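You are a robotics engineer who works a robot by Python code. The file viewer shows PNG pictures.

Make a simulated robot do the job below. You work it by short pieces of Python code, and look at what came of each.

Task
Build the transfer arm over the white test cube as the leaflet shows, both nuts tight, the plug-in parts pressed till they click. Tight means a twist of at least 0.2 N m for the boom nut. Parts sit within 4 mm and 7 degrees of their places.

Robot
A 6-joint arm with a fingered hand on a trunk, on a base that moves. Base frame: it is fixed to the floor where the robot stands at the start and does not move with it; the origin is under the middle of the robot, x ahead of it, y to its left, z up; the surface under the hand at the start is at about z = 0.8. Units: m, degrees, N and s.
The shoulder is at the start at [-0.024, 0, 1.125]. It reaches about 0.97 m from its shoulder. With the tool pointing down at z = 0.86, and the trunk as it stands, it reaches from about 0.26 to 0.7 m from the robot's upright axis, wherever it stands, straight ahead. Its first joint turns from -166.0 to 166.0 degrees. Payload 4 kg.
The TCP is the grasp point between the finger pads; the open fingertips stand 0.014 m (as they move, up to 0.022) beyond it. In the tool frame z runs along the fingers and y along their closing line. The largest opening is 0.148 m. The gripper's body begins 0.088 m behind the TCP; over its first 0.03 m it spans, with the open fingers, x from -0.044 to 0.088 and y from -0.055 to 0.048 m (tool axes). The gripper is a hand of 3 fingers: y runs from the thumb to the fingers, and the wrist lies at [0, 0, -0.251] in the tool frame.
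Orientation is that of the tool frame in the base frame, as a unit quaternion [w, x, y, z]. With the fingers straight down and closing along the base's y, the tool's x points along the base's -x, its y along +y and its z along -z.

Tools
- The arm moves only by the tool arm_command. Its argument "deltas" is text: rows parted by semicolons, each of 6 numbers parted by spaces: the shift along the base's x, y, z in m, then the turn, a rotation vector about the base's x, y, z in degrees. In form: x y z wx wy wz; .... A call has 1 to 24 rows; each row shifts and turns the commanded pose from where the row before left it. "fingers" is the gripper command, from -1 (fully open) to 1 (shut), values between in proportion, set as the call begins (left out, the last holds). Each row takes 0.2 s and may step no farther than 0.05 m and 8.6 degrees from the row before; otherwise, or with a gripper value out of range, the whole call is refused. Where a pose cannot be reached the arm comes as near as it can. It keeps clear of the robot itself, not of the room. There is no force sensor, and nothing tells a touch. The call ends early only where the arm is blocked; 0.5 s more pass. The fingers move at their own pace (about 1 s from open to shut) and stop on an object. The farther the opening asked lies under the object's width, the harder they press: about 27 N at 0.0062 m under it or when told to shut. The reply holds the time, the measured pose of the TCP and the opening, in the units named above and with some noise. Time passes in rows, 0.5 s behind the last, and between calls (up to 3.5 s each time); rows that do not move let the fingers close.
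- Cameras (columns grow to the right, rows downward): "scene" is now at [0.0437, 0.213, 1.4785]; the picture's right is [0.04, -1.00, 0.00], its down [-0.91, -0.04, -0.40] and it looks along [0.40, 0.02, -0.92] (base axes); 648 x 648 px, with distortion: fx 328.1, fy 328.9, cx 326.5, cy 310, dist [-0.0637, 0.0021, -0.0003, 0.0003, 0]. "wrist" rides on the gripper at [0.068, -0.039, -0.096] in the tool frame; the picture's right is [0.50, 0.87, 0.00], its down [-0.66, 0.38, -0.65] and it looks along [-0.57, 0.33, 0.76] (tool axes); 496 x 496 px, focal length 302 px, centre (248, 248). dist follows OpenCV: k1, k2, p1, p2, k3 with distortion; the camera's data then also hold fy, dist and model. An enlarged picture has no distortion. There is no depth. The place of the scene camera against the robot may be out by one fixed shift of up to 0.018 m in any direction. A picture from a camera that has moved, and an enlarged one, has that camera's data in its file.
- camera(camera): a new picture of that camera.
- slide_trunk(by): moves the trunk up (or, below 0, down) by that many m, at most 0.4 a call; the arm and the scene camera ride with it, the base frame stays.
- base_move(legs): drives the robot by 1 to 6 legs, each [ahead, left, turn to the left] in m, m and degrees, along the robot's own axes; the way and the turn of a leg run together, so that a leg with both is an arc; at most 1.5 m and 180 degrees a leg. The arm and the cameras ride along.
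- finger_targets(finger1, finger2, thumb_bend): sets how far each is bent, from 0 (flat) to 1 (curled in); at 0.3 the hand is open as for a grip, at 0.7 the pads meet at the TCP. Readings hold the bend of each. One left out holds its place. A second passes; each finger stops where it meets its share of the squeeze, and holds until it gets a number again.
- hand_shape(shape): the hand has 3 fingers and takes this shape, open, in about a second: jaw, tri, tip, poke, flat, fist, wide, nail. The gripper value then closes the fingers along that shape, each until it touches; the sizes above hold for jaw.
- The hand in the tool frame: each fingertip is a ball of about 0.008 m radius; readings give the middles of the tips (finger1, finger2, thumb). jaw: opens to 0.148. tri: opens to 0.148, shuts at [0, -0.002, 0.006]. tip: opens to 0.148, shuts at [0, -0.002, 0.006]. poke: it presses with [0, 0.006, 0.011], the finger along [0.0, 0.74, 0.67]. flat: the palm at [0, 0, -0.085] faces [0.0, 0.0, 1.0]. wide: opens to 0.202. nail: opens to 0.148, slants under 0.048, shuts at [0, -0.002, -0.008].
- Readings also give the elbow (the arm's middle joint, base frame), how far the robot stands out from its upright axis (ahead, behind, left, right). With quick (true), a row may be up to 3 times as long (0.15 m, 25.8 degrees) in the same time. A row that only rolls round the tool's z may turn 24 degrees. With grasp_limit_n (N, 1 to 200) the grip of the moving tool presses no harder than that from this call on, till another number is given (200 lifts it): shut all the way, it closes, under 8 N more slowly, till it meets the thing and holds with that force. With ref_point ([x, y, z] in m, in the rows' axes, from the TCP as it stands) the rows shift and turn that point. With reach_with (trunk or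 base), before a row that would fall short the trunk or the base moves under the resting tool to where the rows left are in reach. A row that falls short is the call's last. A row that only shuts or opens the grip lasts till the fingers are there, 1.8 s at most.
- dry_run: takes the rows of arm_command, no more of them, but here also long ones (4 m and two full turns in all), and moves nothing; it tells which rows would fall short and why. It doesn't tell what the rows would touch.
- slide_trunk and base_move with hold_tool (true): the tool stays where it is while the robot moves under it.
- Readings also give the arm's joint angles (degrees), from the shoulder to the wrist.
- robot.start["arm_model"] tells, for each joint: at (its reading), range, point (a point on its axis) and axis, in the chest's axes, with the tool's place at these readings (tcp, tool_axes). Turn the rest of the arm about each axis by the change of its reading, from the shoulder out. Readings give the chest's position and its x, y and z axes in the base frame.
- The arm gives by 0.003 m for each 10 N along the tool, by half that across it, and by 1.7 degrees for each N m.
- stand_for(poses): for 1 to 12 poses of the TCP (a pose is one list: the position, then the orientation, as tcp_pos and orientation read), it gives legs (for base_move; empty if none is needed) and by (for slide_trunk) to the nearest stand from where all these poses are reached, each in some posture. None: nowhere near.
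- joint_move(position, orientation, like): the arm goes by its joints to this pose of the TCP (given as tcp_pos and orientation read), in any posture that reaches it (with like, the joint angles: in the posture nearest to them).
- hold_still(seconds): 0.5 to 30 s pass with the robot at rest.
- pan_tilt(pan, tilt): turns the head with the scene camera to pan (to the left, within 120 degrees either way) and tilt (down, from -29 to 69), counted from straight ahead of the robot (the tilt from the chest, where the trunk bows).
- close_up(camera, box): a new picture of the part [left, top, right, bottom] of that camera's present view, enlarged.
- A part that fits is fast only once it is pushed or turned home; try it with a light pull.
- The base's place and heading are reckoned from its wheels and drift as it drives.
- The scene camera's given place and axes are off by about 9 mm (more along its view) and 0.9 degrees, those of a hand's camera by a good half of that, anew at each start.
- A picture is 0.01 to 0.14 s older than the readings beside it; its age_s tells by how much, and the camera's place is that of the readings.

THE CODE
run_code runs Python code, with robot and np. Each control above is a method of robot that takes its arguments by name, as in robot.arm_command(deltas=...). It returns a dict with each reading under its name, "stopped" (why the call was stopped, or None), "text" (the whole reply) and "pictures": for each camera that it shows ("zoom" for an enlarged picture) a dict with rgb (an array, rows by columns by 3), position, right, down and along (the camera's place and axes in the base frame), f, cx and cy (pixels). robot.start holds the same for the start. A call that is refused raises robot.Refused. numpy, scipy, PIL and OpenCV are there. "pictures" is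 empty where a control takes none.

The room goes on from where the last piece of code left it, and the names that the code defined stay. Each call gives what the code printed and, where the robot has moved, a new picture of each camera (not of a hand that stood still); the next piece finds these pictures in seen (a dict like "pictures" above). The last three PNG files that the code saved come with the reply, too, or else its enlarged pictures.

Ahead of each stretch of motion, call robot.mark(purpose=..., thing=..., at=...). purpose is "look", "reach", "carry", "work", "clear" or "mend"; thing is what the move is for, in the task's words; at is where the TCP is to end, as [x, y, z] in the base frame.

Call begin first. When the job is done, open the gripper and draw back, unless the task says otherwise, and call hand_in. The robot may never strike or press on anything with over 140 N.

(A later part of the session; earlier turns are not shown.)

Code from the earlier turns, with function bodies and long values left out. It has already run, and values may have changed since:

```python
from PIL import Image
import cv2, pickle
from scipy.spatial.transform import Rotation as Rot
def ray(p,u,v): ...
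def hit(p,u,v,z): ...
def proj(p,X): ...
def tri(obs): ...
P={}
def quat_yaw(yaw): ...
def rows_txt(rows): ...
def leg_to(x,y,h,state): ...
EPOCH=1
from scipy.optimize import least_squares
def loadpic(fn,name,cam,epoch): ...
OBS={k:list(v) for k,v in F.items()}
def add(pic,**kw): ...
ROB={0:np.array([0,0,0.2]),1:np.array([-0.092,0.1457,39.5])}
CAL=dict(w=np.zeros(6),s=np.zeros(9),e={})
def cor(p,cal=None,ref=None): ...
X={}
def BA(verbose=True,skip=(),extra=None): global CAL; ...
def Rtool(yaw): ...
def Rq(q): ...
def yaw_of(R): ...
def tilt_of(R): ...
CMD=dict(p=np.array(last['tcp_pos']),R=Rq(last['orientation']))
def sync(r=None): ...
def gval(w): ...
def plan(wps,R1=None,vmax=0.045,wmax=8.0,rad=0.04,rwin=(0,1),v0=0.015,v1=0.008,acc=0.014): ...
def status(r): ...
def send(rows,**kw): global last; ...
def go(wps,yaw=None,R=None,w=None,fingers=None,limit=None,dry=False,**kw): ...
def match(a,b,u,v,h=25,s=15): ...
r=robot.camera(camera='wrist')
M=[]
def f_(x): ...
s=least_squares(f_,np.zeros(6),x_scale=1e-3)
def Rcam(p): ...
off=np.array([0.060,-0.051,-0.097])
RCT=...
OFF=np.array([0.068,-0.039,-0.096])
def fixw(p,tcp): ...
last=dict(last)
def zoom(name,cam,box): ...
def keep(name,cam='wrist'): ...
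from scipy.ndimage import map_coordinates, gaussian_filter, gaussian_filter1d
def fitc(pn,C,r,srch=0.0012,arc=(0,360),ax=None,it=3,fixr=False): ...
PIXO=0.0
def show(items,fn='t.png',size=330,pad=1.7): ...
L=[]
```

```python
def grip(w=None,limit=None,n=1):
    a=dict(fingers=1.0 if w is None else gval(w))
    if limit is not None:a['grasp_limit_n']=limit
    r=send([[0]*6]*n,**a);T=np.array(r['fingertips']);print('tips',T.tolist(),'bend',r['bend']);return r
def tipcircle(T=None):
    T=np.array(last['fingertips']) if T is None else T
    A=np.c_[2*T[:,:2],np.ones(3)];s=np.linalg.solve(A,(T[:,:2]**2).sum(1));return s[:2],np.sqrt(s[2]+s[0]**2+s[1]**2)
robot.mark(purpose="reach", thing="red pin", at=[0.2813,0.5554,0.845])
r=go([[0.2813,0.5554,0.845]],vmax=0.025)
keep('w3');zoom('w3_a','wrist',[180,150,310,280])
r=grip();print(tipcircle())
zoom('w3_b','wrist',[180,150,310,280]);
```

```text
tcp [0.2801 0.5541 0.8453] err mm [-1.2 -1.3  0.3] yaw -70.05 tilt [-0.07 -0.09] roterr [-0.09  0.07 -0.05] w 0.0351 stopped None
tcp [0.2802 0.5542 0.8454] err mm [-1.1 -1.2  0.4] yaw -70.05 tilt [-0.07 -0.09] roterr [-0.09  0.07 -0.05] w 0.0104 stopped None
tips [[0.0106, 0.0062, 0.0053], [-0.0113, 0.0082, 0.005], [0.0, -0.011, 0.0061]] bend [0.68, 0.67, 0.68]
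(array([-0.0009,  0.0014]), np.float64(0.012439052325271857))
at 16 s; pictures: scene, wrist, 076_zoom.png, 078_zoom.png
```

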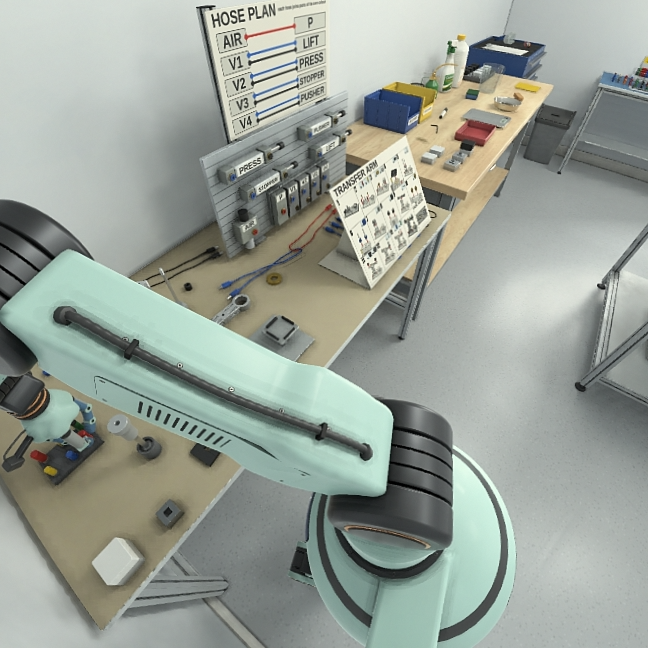

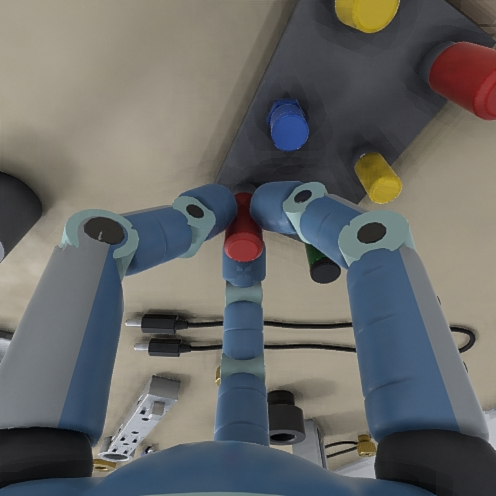

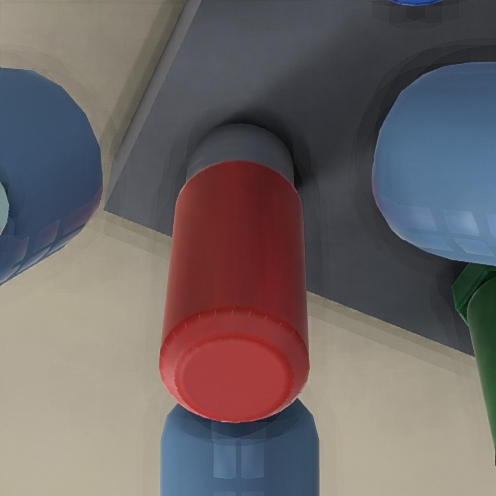

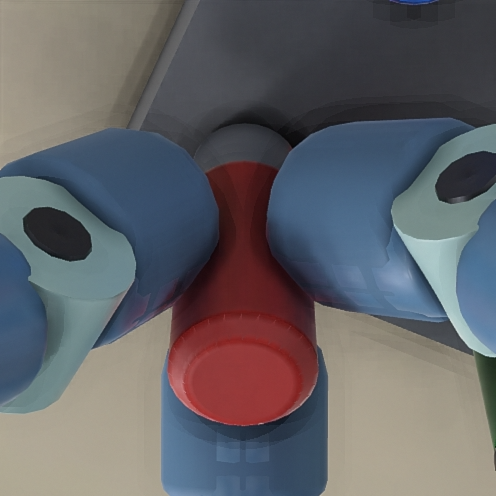

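```python
print(last['text'])
keep('w4');zoom('w4_a','wrist',[260,90,410,240]);zoom('w4_b','wrist',[90,360,220,490]);zoom('w4_c','wrist',[255,365,385,495])
for k in ['w3','w3_a','w3_b','w4']:
    p=P[k];print(k,p['tcp'],p['Rt'].inv().apply(p['rawpos']-p['tcp']))
print(proj(cor(P['w3_a']),X['red1']),hit(cor(P['w3_a']),234,377,X['red1'][2]))
for pn in ['w4_a','w4_b','w4_c']:
    for n in X:
        uv=proj(cor(P[pn]),X[n])[0]
        if (uv>0).all() and (uv<496).all():print(pn,n,uv)
```

```text
clock: 16.5
tcp_pos: [0.2802, 0.5542, 0.8454]
orientation: [0.0, 0.574, 0.819, -0.001]
width: 0.0104
shape: jaw
bend: [0.68, 0.67, 0.68]
fingertips: [[0.0106, 0.0062, 0.0053], [-0.0113, 0.0082, 0.005], [0.0, -0.011, 0.0061]]
joint angles: [-7.6, 44.4, 0.0, 86.0, -1.5, 42.2, 28.4]
elbow: [0.1088, 0.3623, 1.326]
joints allow a turn about the tool's z of: [140.0, -200.0]
trunk travel left (down, up): [-0.275, 0.042]
robot x, y, heading: [-0.0921, 0.1458, 39.5]
stands out: [0.601, 0.278, 0.327, 0.26]
chest position: [-0.1345, 0.1113, 1.1296]
chest axes: [[0.7628, 0.633, -0.1323], [-0.6386, 0.7695, 0.0], [0.1018, 0.0845, 0.9912]]
head pan, tilt: [-70.0, 50.0]
w3 [0.2801 0.5541 0.8453] [ 0.069  -0.0398 -0.0958]
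w3_a [0.2801 0.5541 0.8453] [ 0.069  -0.0398 -0.0958]
w3_b [0.2802 0.5542 0.8454] [ 0.069  -0.0399 -0.0959]
w4 [0.2802 0.5542 0.8454] [ 0.069  -0.0399 -0.0959]
[[238.5572 364.6627]] [0.2822 0.5538 0.8512]
w4_a yel1 [417.9732 323.8459]
w4_a blueP [107.5169 137.8121]
w4_b boomH1 [214.02   224.6243]
w4_b boomH2 [173.0599 275.6699]
w4_b boomH3 [138.4559 320.3006]
w4_b boomPeg [252.2652 213.9794]
w4_b ring [101.0862 368.0602]
w4_b washer [ 42.6257 409.0724]
w4_c cylB [215.2172 475.8872]
w4_c nutFar [430.4648 338.0862]
w4_c bush [105.2742 273.7846]
at 16 s; pictures: 081_zoom.png, 082_zoom.png, 083_zoom.png
```

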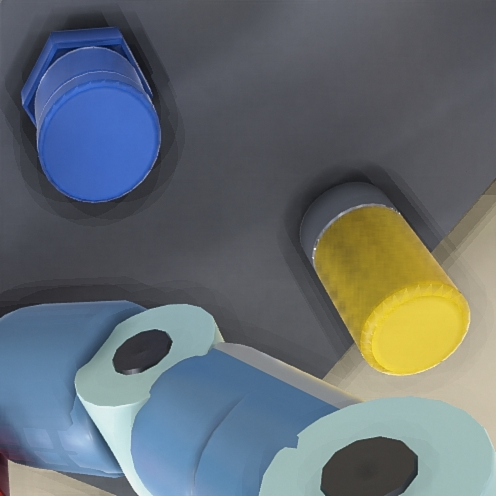

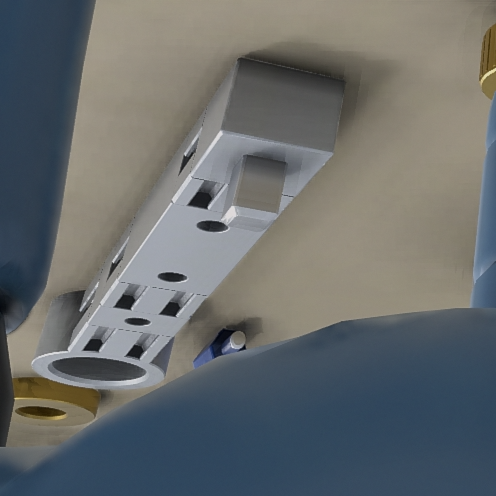

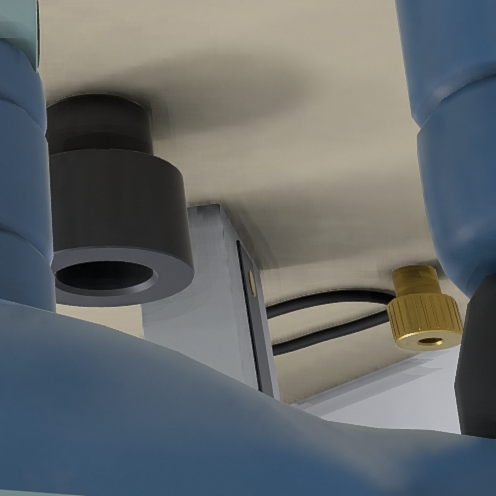

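```python
CAL['v']={}
def vkey(pn): return pn.split('_')[0]
for k,p in P.items(): p['view']=vkey(k)
P['w3_b']['view']='w4'
_zoom,_keep=zoom,keep
def zoom(name,cam,box):
    p=_zoom(name,cam,box);p['view']=vkey(name);p['cmd']=CMD['p'].copy();return p
def keep(name,cam='wrist'):
    p=_keep(name,cam);p['view']=vkey(name);p['cmd']=CMD['p'].copy();return p
_cor=cor
def cor(p,cal=None):
    cal=cal or CAL
    q=_cor(p,cal);q['position']=q['position']+cal['v'].get(p['view'],0);return q
from scipy.sparse import lil_matrix
SIGV=0.0007;WT={}
def BA(verbose=True,skip=(),extra=None,views=None):
    global CAL
    names=[n for n,o in OBS.items() if len(o)>=2 and n not in skip]
    eps=[e for e in ROB if e!=1]
    for n in names:
        if n not in X: X[n]=tri([(cor(P[a]),u,v) for a,u,v in OBS[n]])[0]
    pics=sorted({a for n in names for a,u,v in OBS[n]});vs=sorted({P[a]['view'] for a in pics})
    idx={a:np.array([(i,u,v,WT.get((n,a),1)) for i,n in enumerate(names) for b,u,v in OBS[n] if b==a]) for a in pics}
    x0=np.concatenate([CAL['w'],CAL['s']]+[CAL['e'].get(e,np.zeros(3)) for e in eps]+[CAL['v'].get(v,np.zeros(3)) for v in vs]+[X[n] for n in names])
    k0=15+3*len(eps);k=k0+3*len(vs)
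    def unpack(x): return dict(w=x[:6],s=x[6:15],e={e:x[15+3*i:18+3*i] for i,e in enumerate(eps)},v={v:x[k0+3*i:k0+3*i+3] for i,v in enumerate(vs)}),x[k:].reshape(-1,3)
    def res(x,rep=False):
        cal,pts=unpack(x);out=[];R_={}
        for a in pics:
            p=cor(P[a],cal);I=idx[a];ii=I[:,0].astype(int)
            d=np.linalg.norm(pts[ii]-p['position'],axis=1)
            e=(proj(p,pts[ii])-I[:,1:3]);mm=e/p['f']*d[:,None]
            sig=np.sqrt((1.0*I[:,3]/p['f']*d)**2+(0.0004*d)**2+(0.00015*I[:,3])**2)
            out.append((mm/sig[:,None]).ravel())
            if rep:
                for j,m in zip(ii,mm): R_.setdefault(names[j],[]).append((a,np.round(m*1000,1).tolist()))
        out+=[x[:3]/0.007,x[3:6]/0.004,x[6:9]/0.012,x[9:12]/0.006,x[12:15]/0.008,(x[15:k0].reshape(-1,3)/[0.01,0.01,0.02]).ravel(),x[k0:k]/SIGV]
        if extra: out.append(extra(dict(zip(names,pts)),cal))
        return R_ if rep else np.concatenate(out)
    s=least_squares(res,x0,loss='soft_l1',f_scale=2,x_scale=0.001,max_nfev=25,ftol=1e-5)
    old=CAL['v'];CAL,pts=unpack(s.x);CAL['v']={**old,**CAL['v']}
    for n,p_ in zip(names,pts): X[n]=p_
    cov=np.linalg.inv(s.jac.T@s.jac);sd=np.sqrt(np.diag(cov))
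    print('cost %.1f'%s.cost,len(s.fun),'wrist deg,mm',np.degrees(CAL['w'][:3]),CAL['w'][3:]*1e3,'tool-frame mm',RCT.apply(CAL['w'][3:])*1e3);print('epochs',{e:v*[1e3,1e3,57.3] for e,v in CAL['e'].items()})
    for i,v in enumerate(vs):
        if v.startswith('w') and (views is None or v in views):
            p=[P[a] for a in pics if P[a]['view']==v][0]
            print(v,'shift',np.round(CAL['v'][v]*1e3,1),'sd',np.round(sd[k0+3*i:k0+3*i+3]*1e3,1),'raw-cam',np.round((p['rawpos']-p['position'])*1e3,1),'cmd',np.round((p['cmd']-p['tcp'])*1e3,1) if 'cmd' in p else '')
    if verbose:
        R_=res(s.x,True)
        for i,n in enumerate(names):
            if verbose is True or n in verbose: print(n,X[n],np.round(sd[k+3*i:k+3*i+3]*1e3,1),[(a,m) for a,m in R_[n] if np.hypot(*m)>0.6 or verbose is not True])
for k in P:
    if P[k]['view'] in('w3','w4'):P[k]['cmd']=CMD['p'].copy()
    if P[k]['view'] in('w2','w2b'):P[k]['cmd']=np.array([0.2815,0.5554,0.915])
add('w2b_a',red1=(113,350.5),yel1=(425.5,221),blueP=(218,92))
add('w2b_b',red2=(394,162))
add('w1_a',red1=(264,228),yel1=(323.5,375));add('w0_a',red1=(295,233),yel1=(353,379))
OBS['blueP']=[o for o in OBS['blueP'] if o[0]!='w1_a']
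add('w3_a',red1=(233.5,380))
add('w4_a',yel1=(419,336),blueP=(99,144))
add('w4_b',boomH1=(212,226),boomH2=(171,277),boomH3=(137,321.5),washer=(41,410),boomPeg=(249,218),ring=(98,370))
add('w4_c',nutFar=(429,341),bush=(105,276))
import time;t=time.time();BA(verbose=['red1','yel1','blueP','red2','boomH1','washer']);print(time.time()-t)
```

```text
cost 34.8 330 wrist deg,mm [-0.5739 -0.2618  0.1526] [ 4.3042  0.0532 -2.5251] tool-frame mm [ 3.548   2.9224 -1.9431]
epochs {0: array([2.9458, 4.2347, 0.5779])}
w0 shift [-0.1 -0.2  0.5] sd [0.7 0.7 0.5] raw-cam [-0.5  2.   0.9] cmd 
w1 shift [-0.1  0.3  0.1] sd [0.7 0.7 0.5] raw-cam [-0.1 -0.4  0.8] cmd 
w2b shift [-0.2 -0.3  0. ] sd [0.5 0.4 0.4] raw-cam [-1.1 -0.5 -0.1] cmd [0.  0.3 0.9]
w3 shift [-0.1  0.2 -0.2] sd [0.5 0.5 0.6] raw-cam [-1.1  0.7 -0.2] cmd [ 1.2  1.3 -0.3]
w4 shift [ 0.2  0.  -0.4] sd [0.5 0.4 0.5] raw-cam [-1.2  0.6 -0.1] cmd [ 1.1  1.2 -0.4]
red1 [0.2809 0.5552 0.8531] [0.7 0.7 4. ] [('s1_b', [-0.6, -0.1]), ('s2_a', [0.2, -0.5]), ('w0_a', [-0.2, -0.6]), ('w1_a', [0.1, 0.0]), ('w2b_a', [0.0, 0.0]), ('w3_a', [0.0, -0.0])]
yel1 [0.3022 0.6105 0.8416] [0.8 0.7 4. ] [('s1_b', [-0.2, -1.3]), ('s2_a', [0.1, -0.2]), ('w0_a', [0.1, -0.2]), ('w1_a', [0.0, -0.1]), ('w2b_a', [0.1, -0.0]), ('w4_a', [-0.1, -0.0])]
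boomH1 [0.4252 0.2887 0.8184] [0.8 0.9 4. ] [('s0_a', [0.1, -0.2]), ('s1_c', [0.2, 0.0]), ('s2_c', [0.0, 0.0]), ('w0_f', [0.2, 0.1]), ('w2b_c', [-0.1, -0.2]), ('w4_b', [0.0, 0.1])]
red2 [0.286  0.6497 0.8521] [1.  0.8 4.2] [('s1_b', [0.1, -0.7]), ('s2_a', [-0.3, -0.3]), ('w2b_b', [-0.1, -0.1])]
blueP [0.2638 0.5937 0.8316] [0.8 0.7 4.1] [('s1_b', [0.0, 0.5]), ('s2_a', [-0.1, 0.2]), ('w2b_a', [-0.0, 0.1]), ('w4_a', [0.1, 0.0])]
washer [0.5322 0.019  0.8057] [1.5 1.6 4.1] [('s0', [0.1, -0.2]), ('s1', [1.2, -0.1]), ('s2_e', [-0.1, 0.2]), ('w2b_c', [0.2, 0.1]), ('w4_b', [-0.1, 0.0])]
4.438366174697876
at 16 s; pictures: none, as the robot has not moved
```

```python
tgt=[0.248,0.141,0.915]
wp=[[0.2813,0.5554,0.955],[0.35,0.45,0.975],[0.248,0.141,0.965],tgt]
go(wp,yaw=-14,dry=True,rad=[0.05,0.08,0.04],rwin=(0.2,0.9))
robot.mark(purpose="carry", thing="red pin", at=[0.248,0.141,0.862])
r=go(wp,yaw=-14,rad=[0.05,0.08,0.04],rwin=(0.2,0.9),v0=0.008)
print(r['fingertips'])
keep('w5');zoom('w5_a','wrist',[180,100,310,280]);
```

```text
16 every row is in reach
tcp [0.2468 0.1397 0.9134] err mm [-1.2 -1.3 -1.6] yaw -14.01 tilt [ 0.1  -0.13] roterr [-0.13 -0.1  -0.01] w 0.0104 stopped None
[[0.0102, 0.0061, 0.0049], [-0.0132, 0.0069, 0.0054], [0.0002, -0.0115, 0.0051]]
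at 20 s; pictures: scene, wrist, 087_zoom.png
```

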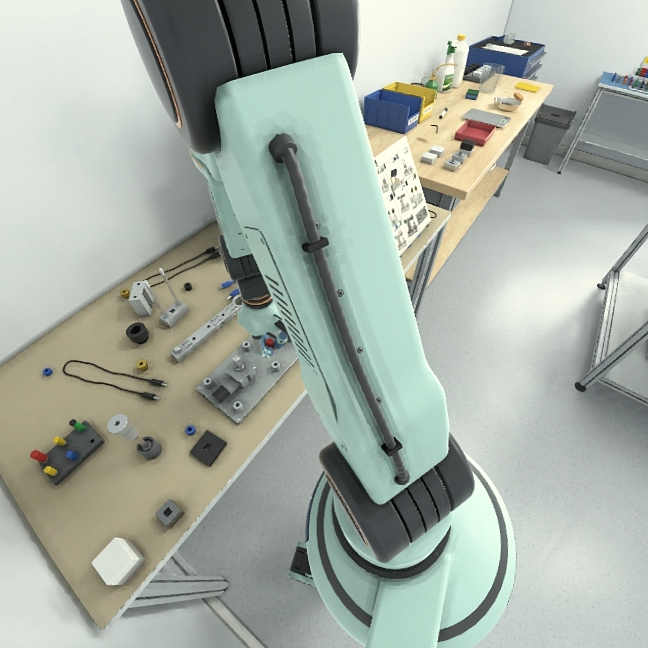

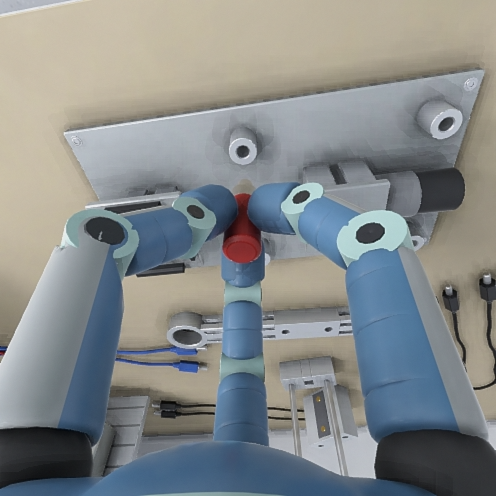

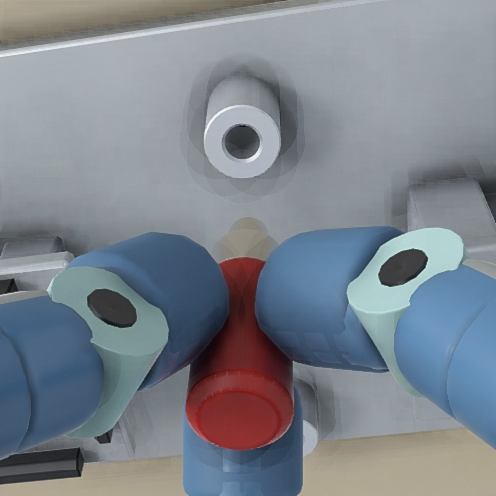

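```python
zoom('w5_p','wrist',[198,172,288,268]);zoom('w5_s','wrist',[205,115,285,195]);zoom('w5_b','wrist',[405,60,496,150])
```

```text
at 20 s; pictures: 089_zoom.png, 090_zoom.png, 091_zoom.png
```

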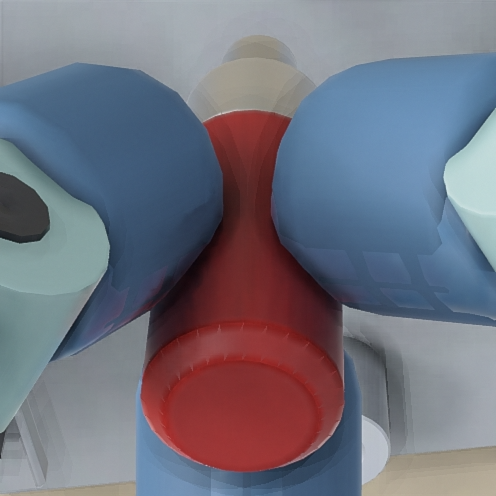

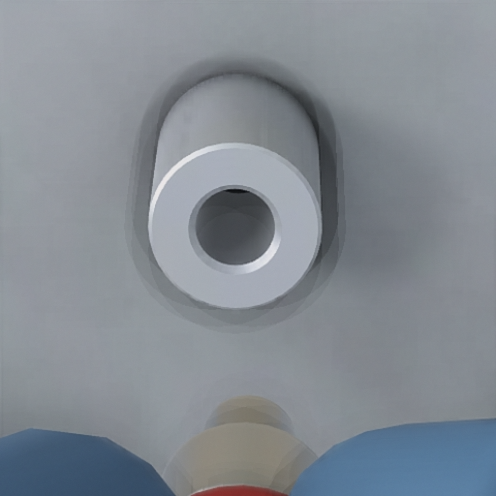

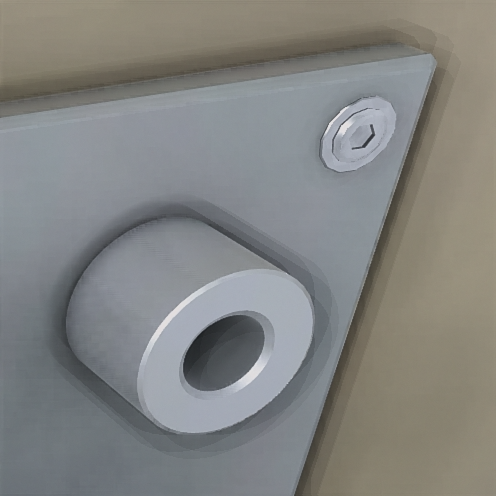

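```python
zoom('w5_c','wrist',[40,105,120,185]);zoom('w5_d','wrist',[255,300,375,450]);zoom('w5_e','wrist',[150,300,240,430])
```

```text
at 20 s; pictures: 092_zoom.png, 093_zoom.png, 094_zoom.png
```

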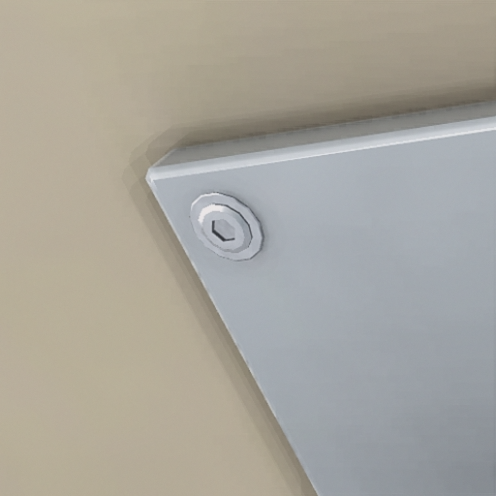

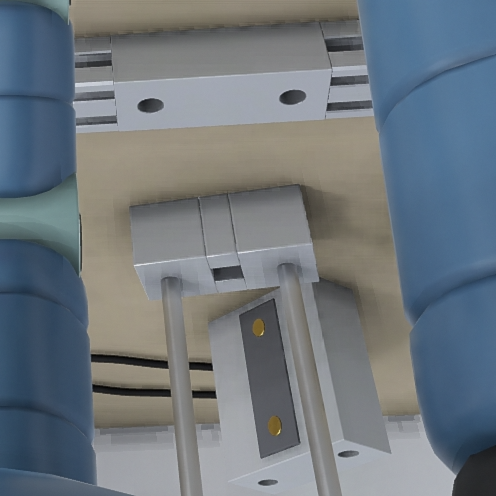

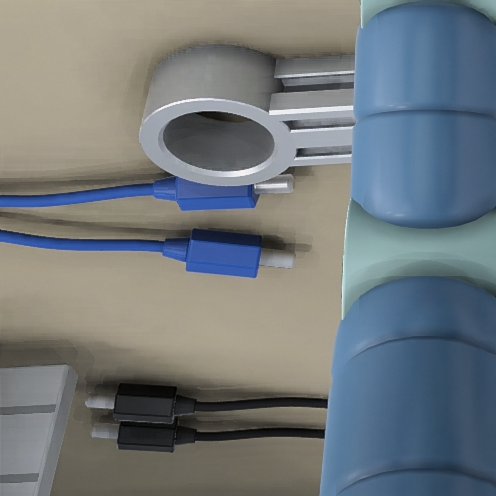

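```python
def snap(n,pn,uv,r,srch=0.0006,z=None,arc=(0,360),use=True):
    z=X[n][2] if z is None else z
    f=fitc(pn,hit(cor(P[pn]),*uv,z),r,srch=srch,arc=arc);f['name']=n
    print(n,pn,f['C'],'r %.2f'%(f['r']*1e3),'mad %.2f'%f['mad'],'px',np.round(f['uv'],1))
    if use: add(pn,**{n:tuple(f['uv'])})
    return f
L=[snap('sockNR','w5_s',(235,229),0.0048,0.0004),snap('sockNL','w5_b',(228,356),0.0048,0.0004),snap('sockFL','w1_e',(269,158),0.0048,0.0004),snap('sockFL','w0_e',(261,156),0.0048,0.0004)]
add('w5_b',screwNL=(362,136));add('w5_c',screwNR=(223,230))
add('w5_d',boomH1=(292,97),boomH2=(150,105.5),sqhole=(228,273),cylA=(267,483),cylB=(348,454))
add('w5_e',ring=(219,144))
BA(verbose=['sockNR','sockNL','sockFL','sockFR','shaft','screwNR','screwNL','red1','cylA','ring'])
show(L,pad=2.2)
```

```text
sockNR w5_s [0.2481 0.1402 0.8266] r 4.81 mad 0.01 px [234.6 230. ]
sockNL w5_b [0.1982 0.253  0.8266] r 4.68 mad 0.05 px [227.7 355.6]
sockFL w1_e [0.286  0.2941 0.8269] r 4.82 mad 0.01 px [269.9 160.6]
sockFL w0_e [0.2859 0.2942 0.8269] r 4.82 mad 0.01 px [261.9 157.7]
cost 38.5 353 wrist deg,mm [-0.5509 -0.2338  0.1566] [ 4.3209 -0.0754 -2.5581] tool-frame mm [ 3.6593  2.8774 -1.8841]
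epochs {0: array([3.5181, 3.7649, 0.5957])}
w0 shift [-0.2 -0.1  0.6] sd [0.7 0.7 0.4] raw-cam [-0.5  2.   0.9] cmd 
w1 shift [ 0.2 -0.   0.1] sd [0.5 0.5 0.4] raw-cam [-0.1 -0.4  0.8] cmd 
w2b shift [-0.2 -0.4 -0.1] sd [0.5 0.4 0.4] raw-cam [-1.1 -0.5 -0.1] cmd [0.  0.3 0.9]
w3 shift [-0.1  0.2 -0.2] sd [0.5 0.5 0.6] raw-cam [-1.1  0.7 -0.2] cmd [ 1.2  1.3 -0.3]
w4 shift [ 0.2 -0.  -0.6] sd [0.5 0.4 0.4] raw-cam [-1.2  0.6 -0.1] cmd [ 1.1  1.2 -0.4]
w5 shift [-0.1  0.3  0.3] sd [0.6 0.6 0.4] raw-cam [-0.1  0.6  0.6] cmd [1.2 1.3 1.6]
sockFL [0.2862 0.2938 0.8256] [0.7 0.7 4.1] [('s0_a', [-0.1, -0.1]), ('s1_d', [-0.2, 0.1]), ('s2_b', [-0.0, 0.1]), ('w0_e', [-0.1, 0.0]), ('w1_e', [-0.0, -0.0])]
red1 [0.2809 0.5552 0.8527] [0.7 0.7 4. ] [('s1_b', [-0.7, -0.1]), ('s2_a', [0.2, -0.5]), ('w0_a', [-0.2, -0.6]), ('w1_a', [0.1, 0.0]), ('w2b_a', [0.0, 0.0]), ('w3_a', [0.0, -0.0])]
cylA [0.6411 0.3692 0.868 ] [0.9 0.9 4. ] [('s1_a', [-0.1, 0.2]), ('s2_c', [0.0, -0.3]), ('w0_b', [0.0, 0.2]), ('w1_b', [-0.1, 0.3]), ('w2b_d', [-0.3, -0.1]), ('w5_d', [0.0, -0.5])]
sockFR [0.3374 0.1796 0.8236] [1.3 0.8 4.4] [('s0_a', [0.1, -0.3]), ('s1_d', [0.2, 0.2]), ('s2_b', [-0.1, -0.2])]
sockNL [0.1981 0.2545 0.8253] [0.7 0.8 4. ] [('s0_a', [0.0, 0.4]), ('s1_d', [0.1, -0.0]), ('s2_b', [-0.1, 0.1]), ('w5_b', [0.0, 0.1])]
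sockNR [0.2483 0.1408 0.8256] [0.9 0.8 4.1] [('s0_a', [0.1, -0.2]), ('s1_d', [0.2, 0.1]), ('s2_b', [-0.1, -0.2]), ('w5_s', [0.0, -0.0])]
screwNL [0.1767 0.266  0.806 ] [0.7 0.8 4. ] [('s0_a', [-0.1, 0.2]), ('s1_d', [0.1, -0.2]), ('s2_b', [-0.1, 0.3]), ('w5_b', [0.0, 0.0])]
screwNR [0.2802 0.0303 0.8083] [1.3 1.2 4.3] [('s0_a', [-0.7, -0.2]), ('s1_e', [-0.0, -0.3]), ('s2_e', [0.2, -0.3]), ('w5_c', [-0.0, -0.1])]
shaft [0.2672 0.2173 0.8876] [1.1 0.8 4.2] [('s0_a', [0.1, -0.3]), ('s1_d', [-0.2, 0.1]), ('s2_b', [0.2, 0.3])]
ring [0.4874 0.1382 0.8174] [0.9 0.9 4. ] [('s1_c', [0.0, 2.2]), ('s2_e', [-0.1, -0.2]), ('w2b_c', [0.2, 0.4]), ('w4_b', [0.2, 0.0]), ('w5_e', [-0.2, 0.0])]
at 20 s; pictures: t.png
```

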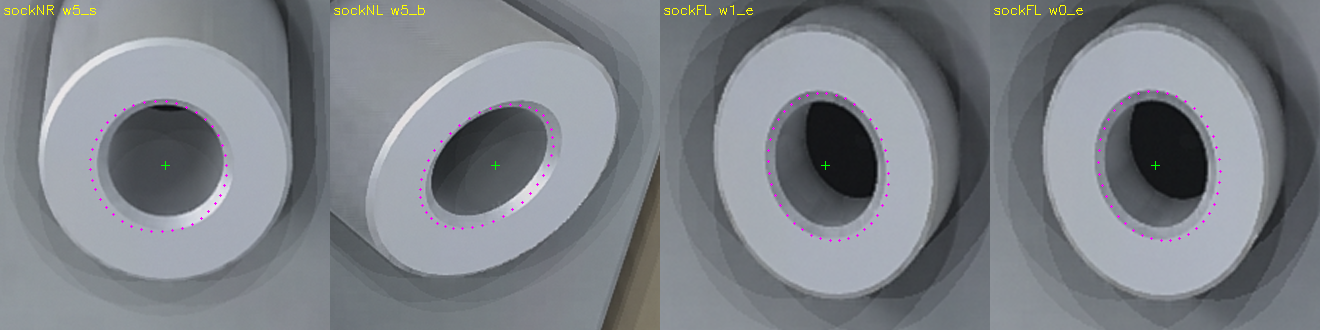

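```python
_fitc=fitc
def fitc(pn,*a,**k):
    f=_fitc(pn,*a,**k);f['ringuv']=proj(cor(P[pn]),f['ring']);return f
def show(items,fn='t.png',size=330,pad=1.7):
    tiles=[]
    for f in items:
        p=P[f['pn']];ring=f['ringuv'];c=f['uv'];h=max(np.abs(ring-c).max()*pad,15);sc=size/(2*h)
        Mx=np.float32([[sc,0,size/2-c[0]*sc],[0,sc,size/2-c[1]*sc]])
        t=cv2.warpAffine(p['rgb'],Mx,(size,size),flags=cv2.INTER_CUBIC)
        for q in ring[::3]: cv2.circle(t,tuple(int(round(a)) for a in (q-c)*sc+size/2),1,(255,0,255),-1)
        cv2.drawMarker(t,(size//2,size//2),(0,255,0),cv2.MARKER_CROSS,8)
        cv2.putText(t,f.get('name','')+' '+f['pn'],(3,14),0,0.45,(255,255,0),1);tiles.append(t)
    n=min(4,len(tiles))
    while len(tiles)%n:tiles.append(np.zeros_like(tiles[0]))
    Image.fromarray(np.vstack([np.hstack(tiles[i:i+n]) for i in range(0,len(tiles),n)])).save(fn)
def circ(C,r,ax=(0,0,1),n=180):
    ax=np.array(ax,float);ax/=np.linalg.norm(ax);e1=np.cross([0,1,0],ax);e1/=np.linalg.norm(e1);e2=np.cross(ax,e1)
    th=np.linspace(0,2*np.pi,n,endpoint=False);return np.array(C)+r*(np.outer(np.cos(th),e1)+np.outer(np.sin(th),e2))
def overlay(pn,curves,fn='t.png',sc=2,crop=None,pts=()):
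    p=cor(P[pn]);t=cv2.resize(p['rgb'],None,fx=sc,fy=sc,interpolation=cv2.INTER_CUBIC)
    cols=[(255,0,255),(0,255,0),(0,255,255),(255,255,0),(255,128,0),(255,255,255)]
    for i,c in enumerate(curves):
        for q in (proj(p,c)+0.5)*sc-0.5:
            if abs(q).max()<1e4: cv2.circle(t,(int(round(q[0])),int(round(q[1]))),1,cols[i%6],-1)
    if crop: t=t[crop[1]*sc:crop[3]*sc,crop[0]*sc:crop[2]*sc]
    if fn: Image.fromarray(t).save(fn)
    return t
def apex(pn,C,r,ax=(0,0,1),top=True):
    uv=proj(cor(P[pn]),circ(C,r,ax,720));i=uv[:,1].argmin() if top else uv[:,1].argmax();return uv[i]
from scipy.optimize import brentq
T0=X['red1'].copy()
rb=0.0078
for nm,row,r_ in [('body',160,rb),('collar',123,0.0070),('shoulder',309,rb)]:
    h=brentq(lambda h:apex('w3_a',T0-[0,0,h],r_)[1]-row,0,0.08);print(nm,h,apex('w3_a',T0-[0,0,h],r_))
overlay('w3_a',[circ(T0,0.0058,n=40),circ(T0-[0,0,0.002],rb,n=40),circ(T0-[0,0,0.035],rb,n=40),circ(T0-[0,0,0.0435],0.007,n=40)],'t1.png',crop=(120,90,360,450))
p=cor(P['w5_p']);print(P['w5_p']['tcp'])
T1=hit(p,241.5,415,P['w5_p']['tcp'][2]+T0[2]-0.8454);print(T1-P['w5_p']['tcp'])
overlay('w5_p',[circ(T1,0.0058,n=40),circ(T1-[0,0,0.002],rb,n=40),circ(T1-[0,0,0.035],rb,n=40),circ(T1-[0,0,0.0435],0.007,n=40),circ(T1-[0,0,0.055],0.004,n=40)],'t2.png',crop=(120,0,380,496))
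```

```text
body 0.0311454743427609 [237.4511 160.    ]
collar 0.04156200175077131 [238.9514 123.    ]
shoulder 0.002071078106528265 [232.5442 309.    ]
[0.2468 0.1397 0.9134]
[0.0015 0.0024 0.0073]
at 20 s; pictures: t1.png, t2.png
```

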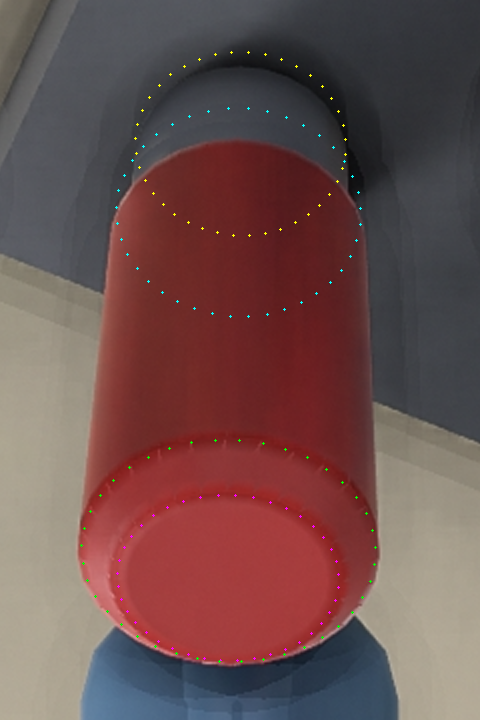

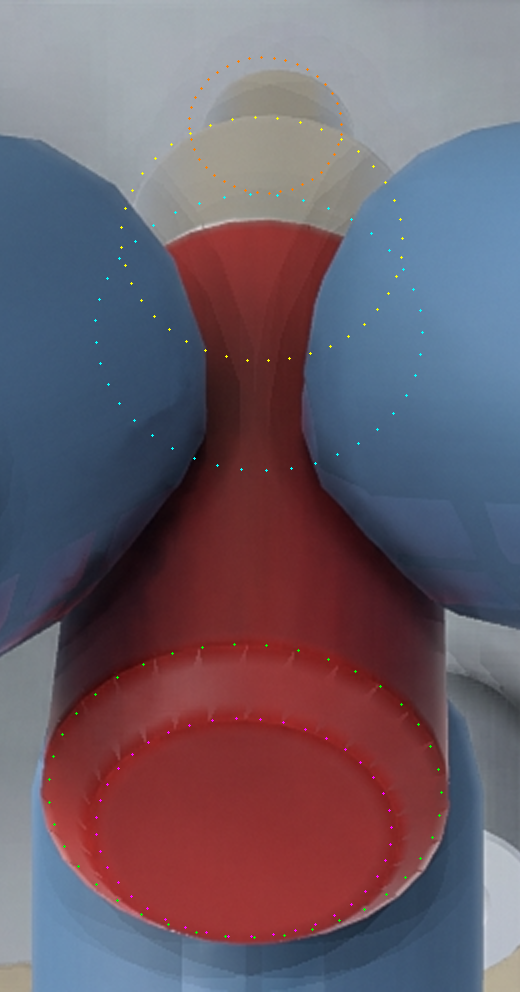

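```python
def edge_d(pn,C,r,ax,uv):
    ring=proj(cor(P[pn]),circ(C,r,ax,360));a=ring;b=np.roll(ring,-1,0);out=[]
    for q in np.atleast_2d(uv):
        t=np.clip(((q-a)*(b-a)).sum(1)/((b-a)**2).sum(1),0,1);c=a+(b-a)*t[:,None];d=np.linalg.norm(c-q,axis=1);i=d.argmin()
        out.append(d[i]*np.sign((q-c[i])@(c[i]-ring.mean(0))))
    return np.array(out)
def rimpts(pn,C,r,ax,half=35,srch=0.0008,n=15,far=False):
    """edge pixels of the arc of a circle that faces the camera"""
    p=cor(P[pn]);im=gaussian_filter(p['rgb'].astype(np.float32),(0.8,0.8,0));ax=np.array(ax)/np.linalg.norm(ax)
    e1=p['position']-C;e1-=ax*(e1@ax);e1/=np.linalg.norm(e1);e2=np.cross(ax,e1);out=[]
    if far:e1=-e1
    for th in np.radians(np.linspace(-half,half,n)):
        d=np.cos(th)*e1+np.sin(th)*e2;uv=proj(p,C+np.outer(r+np.linspace(-srch,srch,61),d))
        I=np.stack([map_coordinates(im[...,c],[uv[:,1],uv[:,0]],order=1,mode='nearest') for c in range(3)],-1)
        G=np.linalg.norm(gaussian_filter1d(np.gradient(I,axis=0),2,axis=0),axis=1);out.append(uv[G.argmax()])
    return np.array(out)
def fitaxis(pn,top_uv,rtop,rings,ztop,sz=0.0005,tilt0=(0,0),htop=0):
    """rings: (h below top, r, half arc, search). returns top, axis(up)"""
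    T=hit(cor(P[pn]),*top_uv,ztop);ax=np.array([tilt0[0],tilt0[1],1.]);ax/=np.linalg.norm(ax)
    for it in range(2):
        E=[rimpts(pn,T-ax*h,r,ax,half,s if it==0 else 0.0005) for h,r,half,s in rings]
        def f(x):
            a=np.array([x[3],x[4],1]);a/=np.linalg.norm(a)
            return np.concatenate([(proj(cor(P[pn]),x[:3])[0]-top_uv)*1.0]+[edge_d(pn,x[:3]-a*h,r,a,e) for (h,r,_,_),e in zip(rings,E)]+[[(x[2]-ztop)/sz*1.5]])
        s=least_squares(f,np.r_[T,ax[:2]/ax[2]],loss='cauchy',f_scale=1.5,x_scale=[1e-3]*3+[1e-2]*2)
        T=s.x[:3];ax=np.array([s.x[3],s.x[4],1]);ax/=np.linalg.norm(ax)
    print('top-tcp mm',(T-P[pn]['tcp'])*1e3,'tilt deg',np.degrees(ax[:2]),'mad px %.2f'%np.median(abs(s.fun)))
    return T,ax
RED=[(0.0021,0.0078,80,0.0006),(0.03115,0.0078,28,0.0015),(0.0416,0.0070,50,0.0015)]
T,ax=fitaxis('w5_p',(241.5,415),0.0058,RED,0.9134+0.0073,tilt0=(0.0,0.0))
h=brentq(lambda h:apex('w5_p',T-ax*h,0.0039,ax)[1]-35,0.03,0.08);print('stem end',h,apex('w5_p',T-ax*h,0.0039,ax))
print('tip-tcp',(T-ax*h-P['w5_p']['tcp'])*1e3,'at finger level',(T-ax*0.0133-P['w5_p']['tcp'])*1e3)
overlay('w5_p',[circ(T,0.0058,ax,40)]+[circ(T-ax*a,b,ax,40) for a,b,_,_ in RED]+[circ(T-ax*h,0.0039,ax,30)],'t2.png',crop=(120,0,380,496));
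```

```text
top-tcp mm [-0.7566  1.8971  9.9581] tilt deg [ 0.6544 -0.5188] mad px 0.46
stem end 0.051369821162239065 [257.987  35.   ]
tip-tcp [ -1.3433   2.3622 -41.4063] at finger level [-0.9085  2.0175 -3.3405]
at 20 s; pictures: t2.png
```

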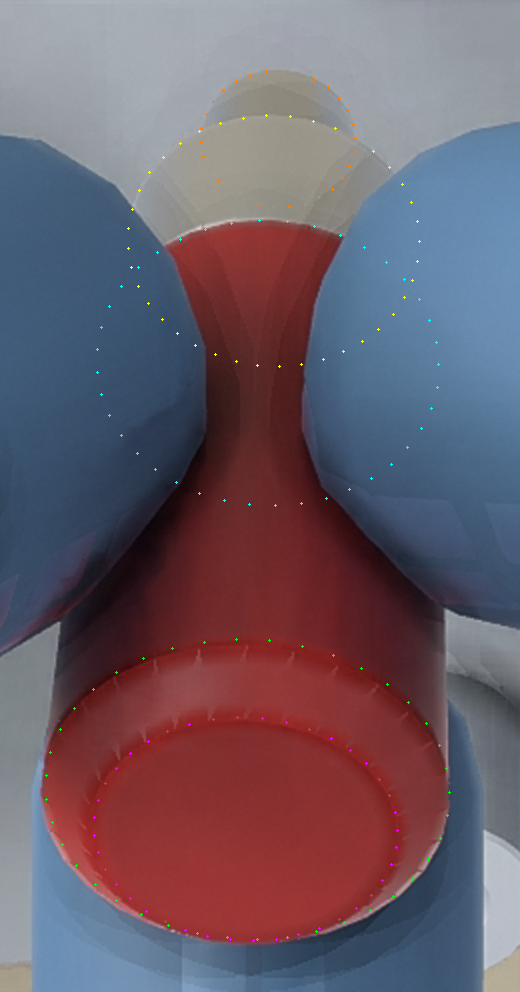

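```python
def silw(pn,T,ax,hs,r,srch=0.0008):
    """half widths of a cylinder's two silhouette edges at depths hs below T"""
    p=cor(P[pn]);im=gaussian_filter(p['rgb'].astype(np.float32),(0.7,0.7,0));out=[]
    for h in hs:
        C=T-np.array(ax)*h;e=np.cross(ax,C-p['position']);e/=np.linalg.norm(e);row=[]
        for sg in(1,-1):
            rr=r+np.linspace(-srch,srch,81);uv=proj(p,C+np.outer(rr*sg,e))
            I=np.stack([map_coordinates(im[...,c],[uv[:,1],uv[:,0]],order=1,mode='nearest') for c in range(3)],-1)
            G=np.linalg.norm(gaussian_filter1d(np.gradient(I,axis=0),2,axis=0),axis=1);row.append(rr[G.argmax()])
        out.append(row)
    return np.array(out)*1e3
for pn,uv,z in [('w2b_a',(113,350.5),T0[2]),('w3_a',(233.5,380),T0[2]),('w3_b',(243.5,383),T0[2]),('w5_p',(241.5,415),0.9134+T0[2]-0.8454)]:
    Tt=hit(cor(P[pn]),*uv,z);w_=silw(pn,Tt,[0,0,1],[0.003,0.005,0.007],0.0078)
    print(pn,P[pn]['f'],P[pn]['Rt'].inv().apply(Tt-P[pn]['tcp'])*1e3,w_.mean(1),w_[:,0]-w_[:,1])
for pn in ['w2b','w3','w4','w5']:
    print(pn,proj(cor(P[pn]),P[pn]['tcp']+CAL['v'][pn]+P[pn]['Rt'].apply([[0,0,0.006],[-0.02,0.02*0.577,0.0],[-0.035,0.035*0.577,-0.06]])))
```

```text
w2b_a 935.6 [ 0.3688 -0.4789 61.4187] [8.01 7.91 7.87] [0.1  0.02 0.1 ]
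w3_a 1151.5 [ 0.7505  1.1801 -7.3829] [8.04 7.99 8.01] [ 0.   -0.02  0.02]
w3_b 1151.5 [ 0.7837  2.444  -7.2819] [8.38 8.25 8.03] [ 0.44  0.42 -0.3 ]
w5_p 1559.3 [-0.9505  2.6691 -7.2833] [8.13 8.1  8.16] [0.02 0.2  0.16]
w2b [[238.7974 228.419 ]
 [239.673  275.267 ]
 [236.9556 430.7239]]
w3 [[238.7974 228.419 ]
 [239.673  275.267 ]
 [236.9556 430.7239]]
w4 [[238.7974 228.419 ]
 [239.673  275.267 ]
 [236.9556 430.7239]]
w5 [[238.7974 228.419 ]
 [239.673  275.267 ]
 [236.9556 430.7239]]
at 20 s; pictures: none, as the robot has not moved
```

```python
hb=brentq(lambda h:apex('w3_a',T0-[0,0,h],0.008)[1]-160,0,0.08);hs=brentq(lambda h:apex('w3_a',T0-[0,0,h],0.008)[1]-309,0,0.08);print(hb,hs)
RED=[(hs,0.008,80,0.0006),(hb,0.008,28,0.0015),(0.0416,0.0070,50,0.0015)]
T,ax=fitaxis('w5_p',(241.5,415),0.0058,RED,0.9134+0.0086,sz=0.0003)
h=brentq(lambda h:apex('w5_p',T-ax*h,0.0039,ax)[1]-35,0.03,0.08);print('stem end',h)
tipoff=T-ax*h-P['w5_p']['tcp'];print(tipoff*1e3)
def goto(p,**k):
    """move so that the measured TCP ends at p (offset between command and reading taken off)"""
    e=np.array(last['tcp_pos'])-CMD['p'];return go([np.array(p)-e],**k)
tg=X['sockNR']-tipoff+[0,0,0.004];print(tg)
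robot.mark(purpose="carry", thing="red pin", at=tg.tolist())
r=goto(tg,vmax=0.02)
zoom('w6_p','wrist',[198,160,298,268]);zoom('w6_s','wrist',[205,145,287,227]);
print(proj(cor(P['w6_s']),X['sockNR']))
```

```text
0.03081072657800461 0.0018165040930549026
top-tcp mm [0.3764 2.0843 8.6374] tilt deg [ 1.3557 -0.4806] mad px 0.54
stem end 0.05108668296709339
[ -0.8323   2.5128 -42.4332]
[0.2491 0.1383 0.8721]
tcp [0.2488 0.1401 0.8725] err mm [-1.5  0.6 -1.2] yaw -14.01 tilt [ 0.09 -0.24] roterr [-0.24 -0.09 -0.01] w 0.0104 stopped None
[[226.2693 218.3412]]
at 21 s; pictures: scene, wrist, 096_zoom.png, 097_zoom.png
```

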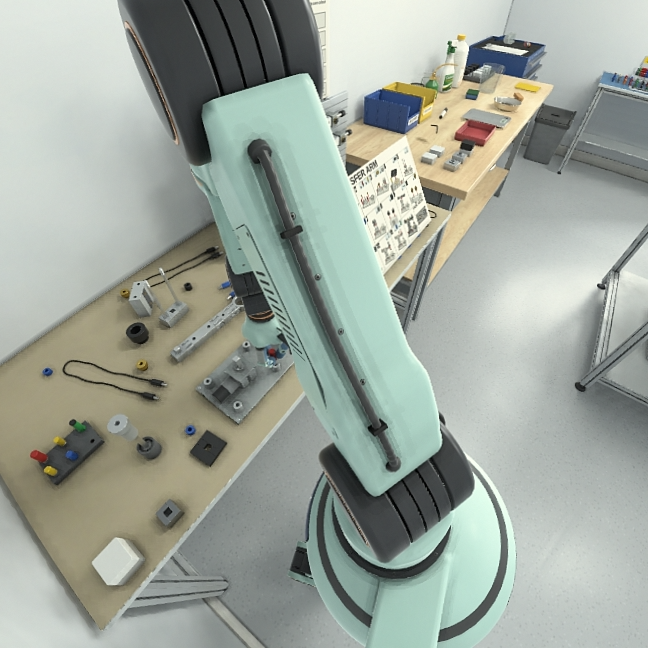

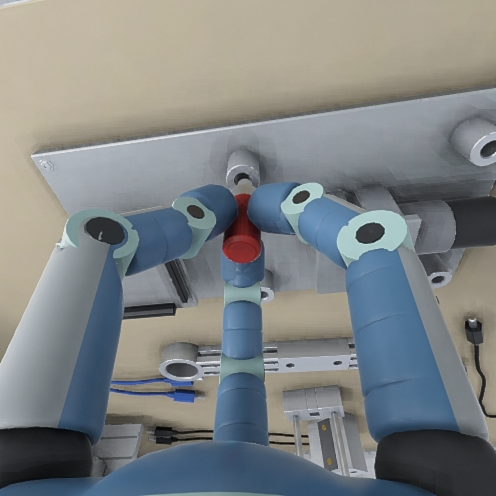

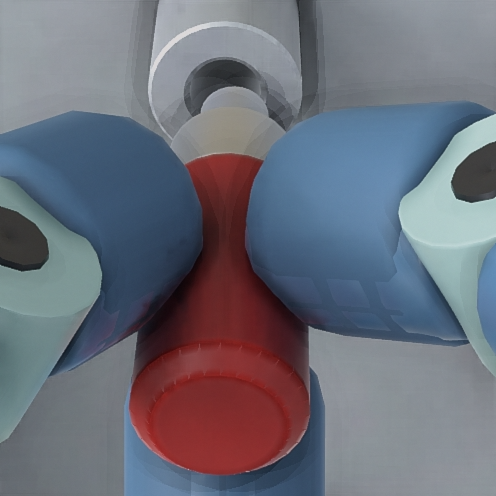

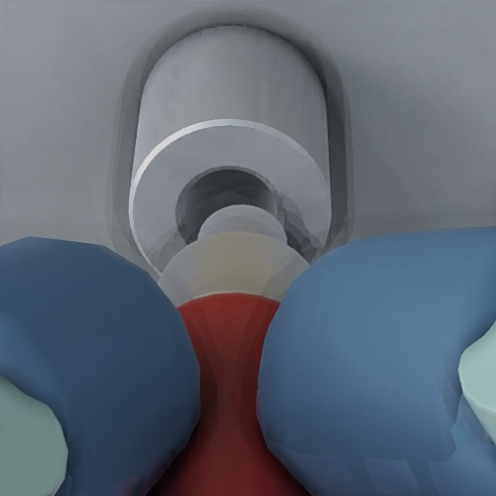

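```python
def sockfit(pn,n,half=80):
    p=cor(P[pn]);C=X[n].copy()
    for s_ in (0.001,0.0004):
        e=rimpts(pn,C,0.0048,[0,0,1],half,s_,n=25)
        s=least_squares(lambda x:edge_d(pn,np.r_[x,C[2]],0.0048,[0,0,1],e),C[:2],loss='cauchy',f_scale=1,x_scale=1e-3);C[:2]=s.x
    return C,np.median(abs(s.fun))
C,m=sockfit('w6_s','sockNR');print(C,m)
tip=P['w6_s']['tcp']+P['w6_s']['Rt'].apply(P['w5_p']['Rt'].inv().apply(tipoff))+CAL['v']['w5']*0
print('apex pred',apex('w6_s',tip,0.0039,ax),'seen (243,204)')
d=C-tip;print(d*1e3)
r=go([CMD['p']+[d[0],d[1],-0.003]],vmax=0.005)
zoom('w7_s','wrist',[205,145,287,227]);C,m=sockfit('w7_s','sockNR');tip=P['w7_s']['tcp']+P['w7_s']['Rt'].apply(P['w5_p']['Rt'].inv().apply(tipoff));print(C,m,(C-tip)*1e3)
```

```text
[0.2482 0.1408 0.8256] 1.5068709137009164
apex pred [246.0461 205.29  ] seen (243,204)
[ 0.3012 -1.7962 -4.4495]
tcp [0.2494 0.1364 0.8694] err mm [-1.2 -1.3 -1.3] yaw -14.01 tilt [ 0.1  -0.13] roterr [-0.13 -0.1  -0.01] w 0.0104 stopped None
[0.248  0.1399 0.8256] 0.3992652297284548 [-0.6194  1.036  -1.3457]
at 22 s; pictures: scene, wrist, 100_zoom.png
```

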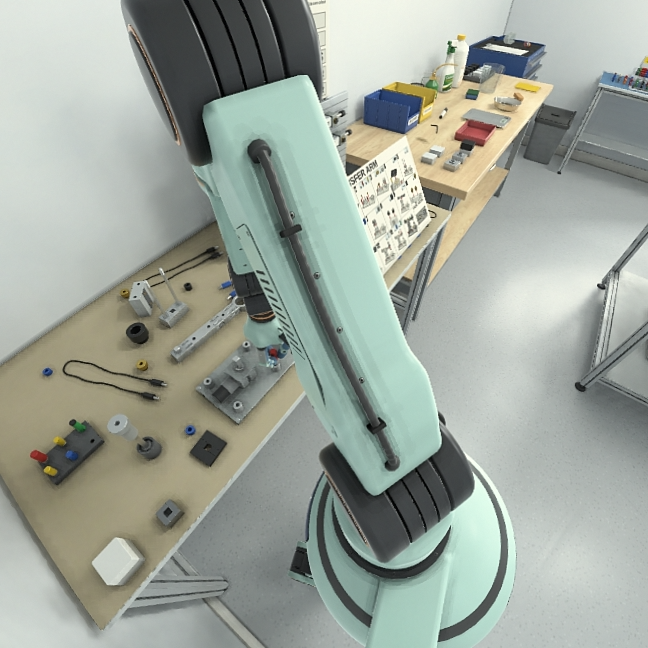

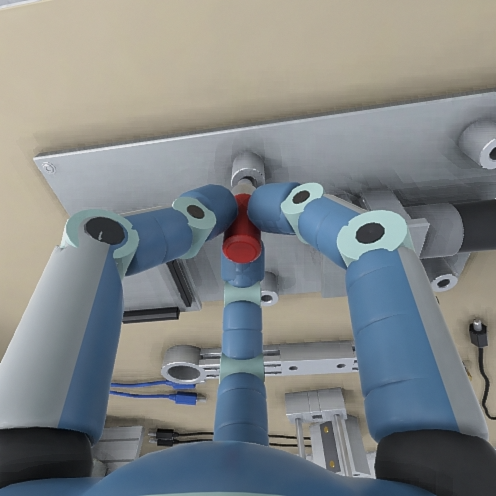

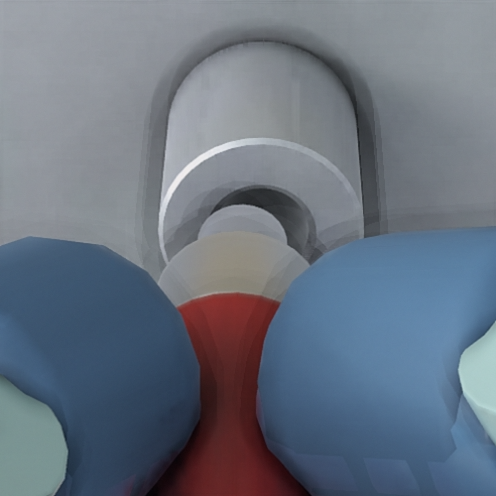

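```python
print(last['joint angles'],last['chest position'],last['robot x, y, heading'])
r=go([CMD['p']+[-0.0005,0.0012,0]],vmax=0.005)
print(last['joint angles'],last['chest position'],last['robot x, y, heading'])
zoom('w8_s','wrist',[205,145,287,227]);C,m=sockfit('w8_s','sockNR');tip=P['w8_s']['tcp']+P['w8_s']['Rt'].apply(P['w5_p']['Rt'].inv().apply(tipoff));print(C,m,(C-tip)*1e3)
for k in ['w5_s','w6_s','w7_s','w8_s']: print(k,(P[k]['rawpos']-P[k]['position'])*1e3,np.degrees((P[k]['Rt']*CMD['R'].inv()).as_rotvec()))
```

```text
[38.6, 22.8, 0.0, 132.4, 13.9, 19.2, -87.8] [-0.1346, 0.1113, 1.1296] [-0.0921, 0.1457, 39.5]
tcp [0.2497 0.1389 0.8696] err mm [-0.4 -0.  -1.1] yaw -14.01 tilt [ 0.09 -0.24] roterr [-0.24 -0.09 -0.01] w 0.0104 stopped None
[38.4, 22.8, 0.0, 132.5, 13.9, 19.1, -87.5] [-0.1345, 0.1112, 1.1296] [-0.0921, 0.1458, 39.5]
[0.2488 0.1411 0.8256] 0.19637091408287108 [-0.0773 -0.2214 -1.5453]
w5_s [-0.0526  0.6496  0.5516] [-0.1418 -0.155   0.073 ]
w6_s [0.6596 0.7175 0.1531] [-0.1497 -0.0825 -0.0172]
w7_s [ 0.1586 -0.0742  0.4331] [-0.2114 -0.1604  0.0674]
w8_s [-0.8578  0.1799 -0.19  ] [-0.2244 -0.1465  0.0491]
at 23 s; pictures: scene, wrist, 103_zoom.png
```

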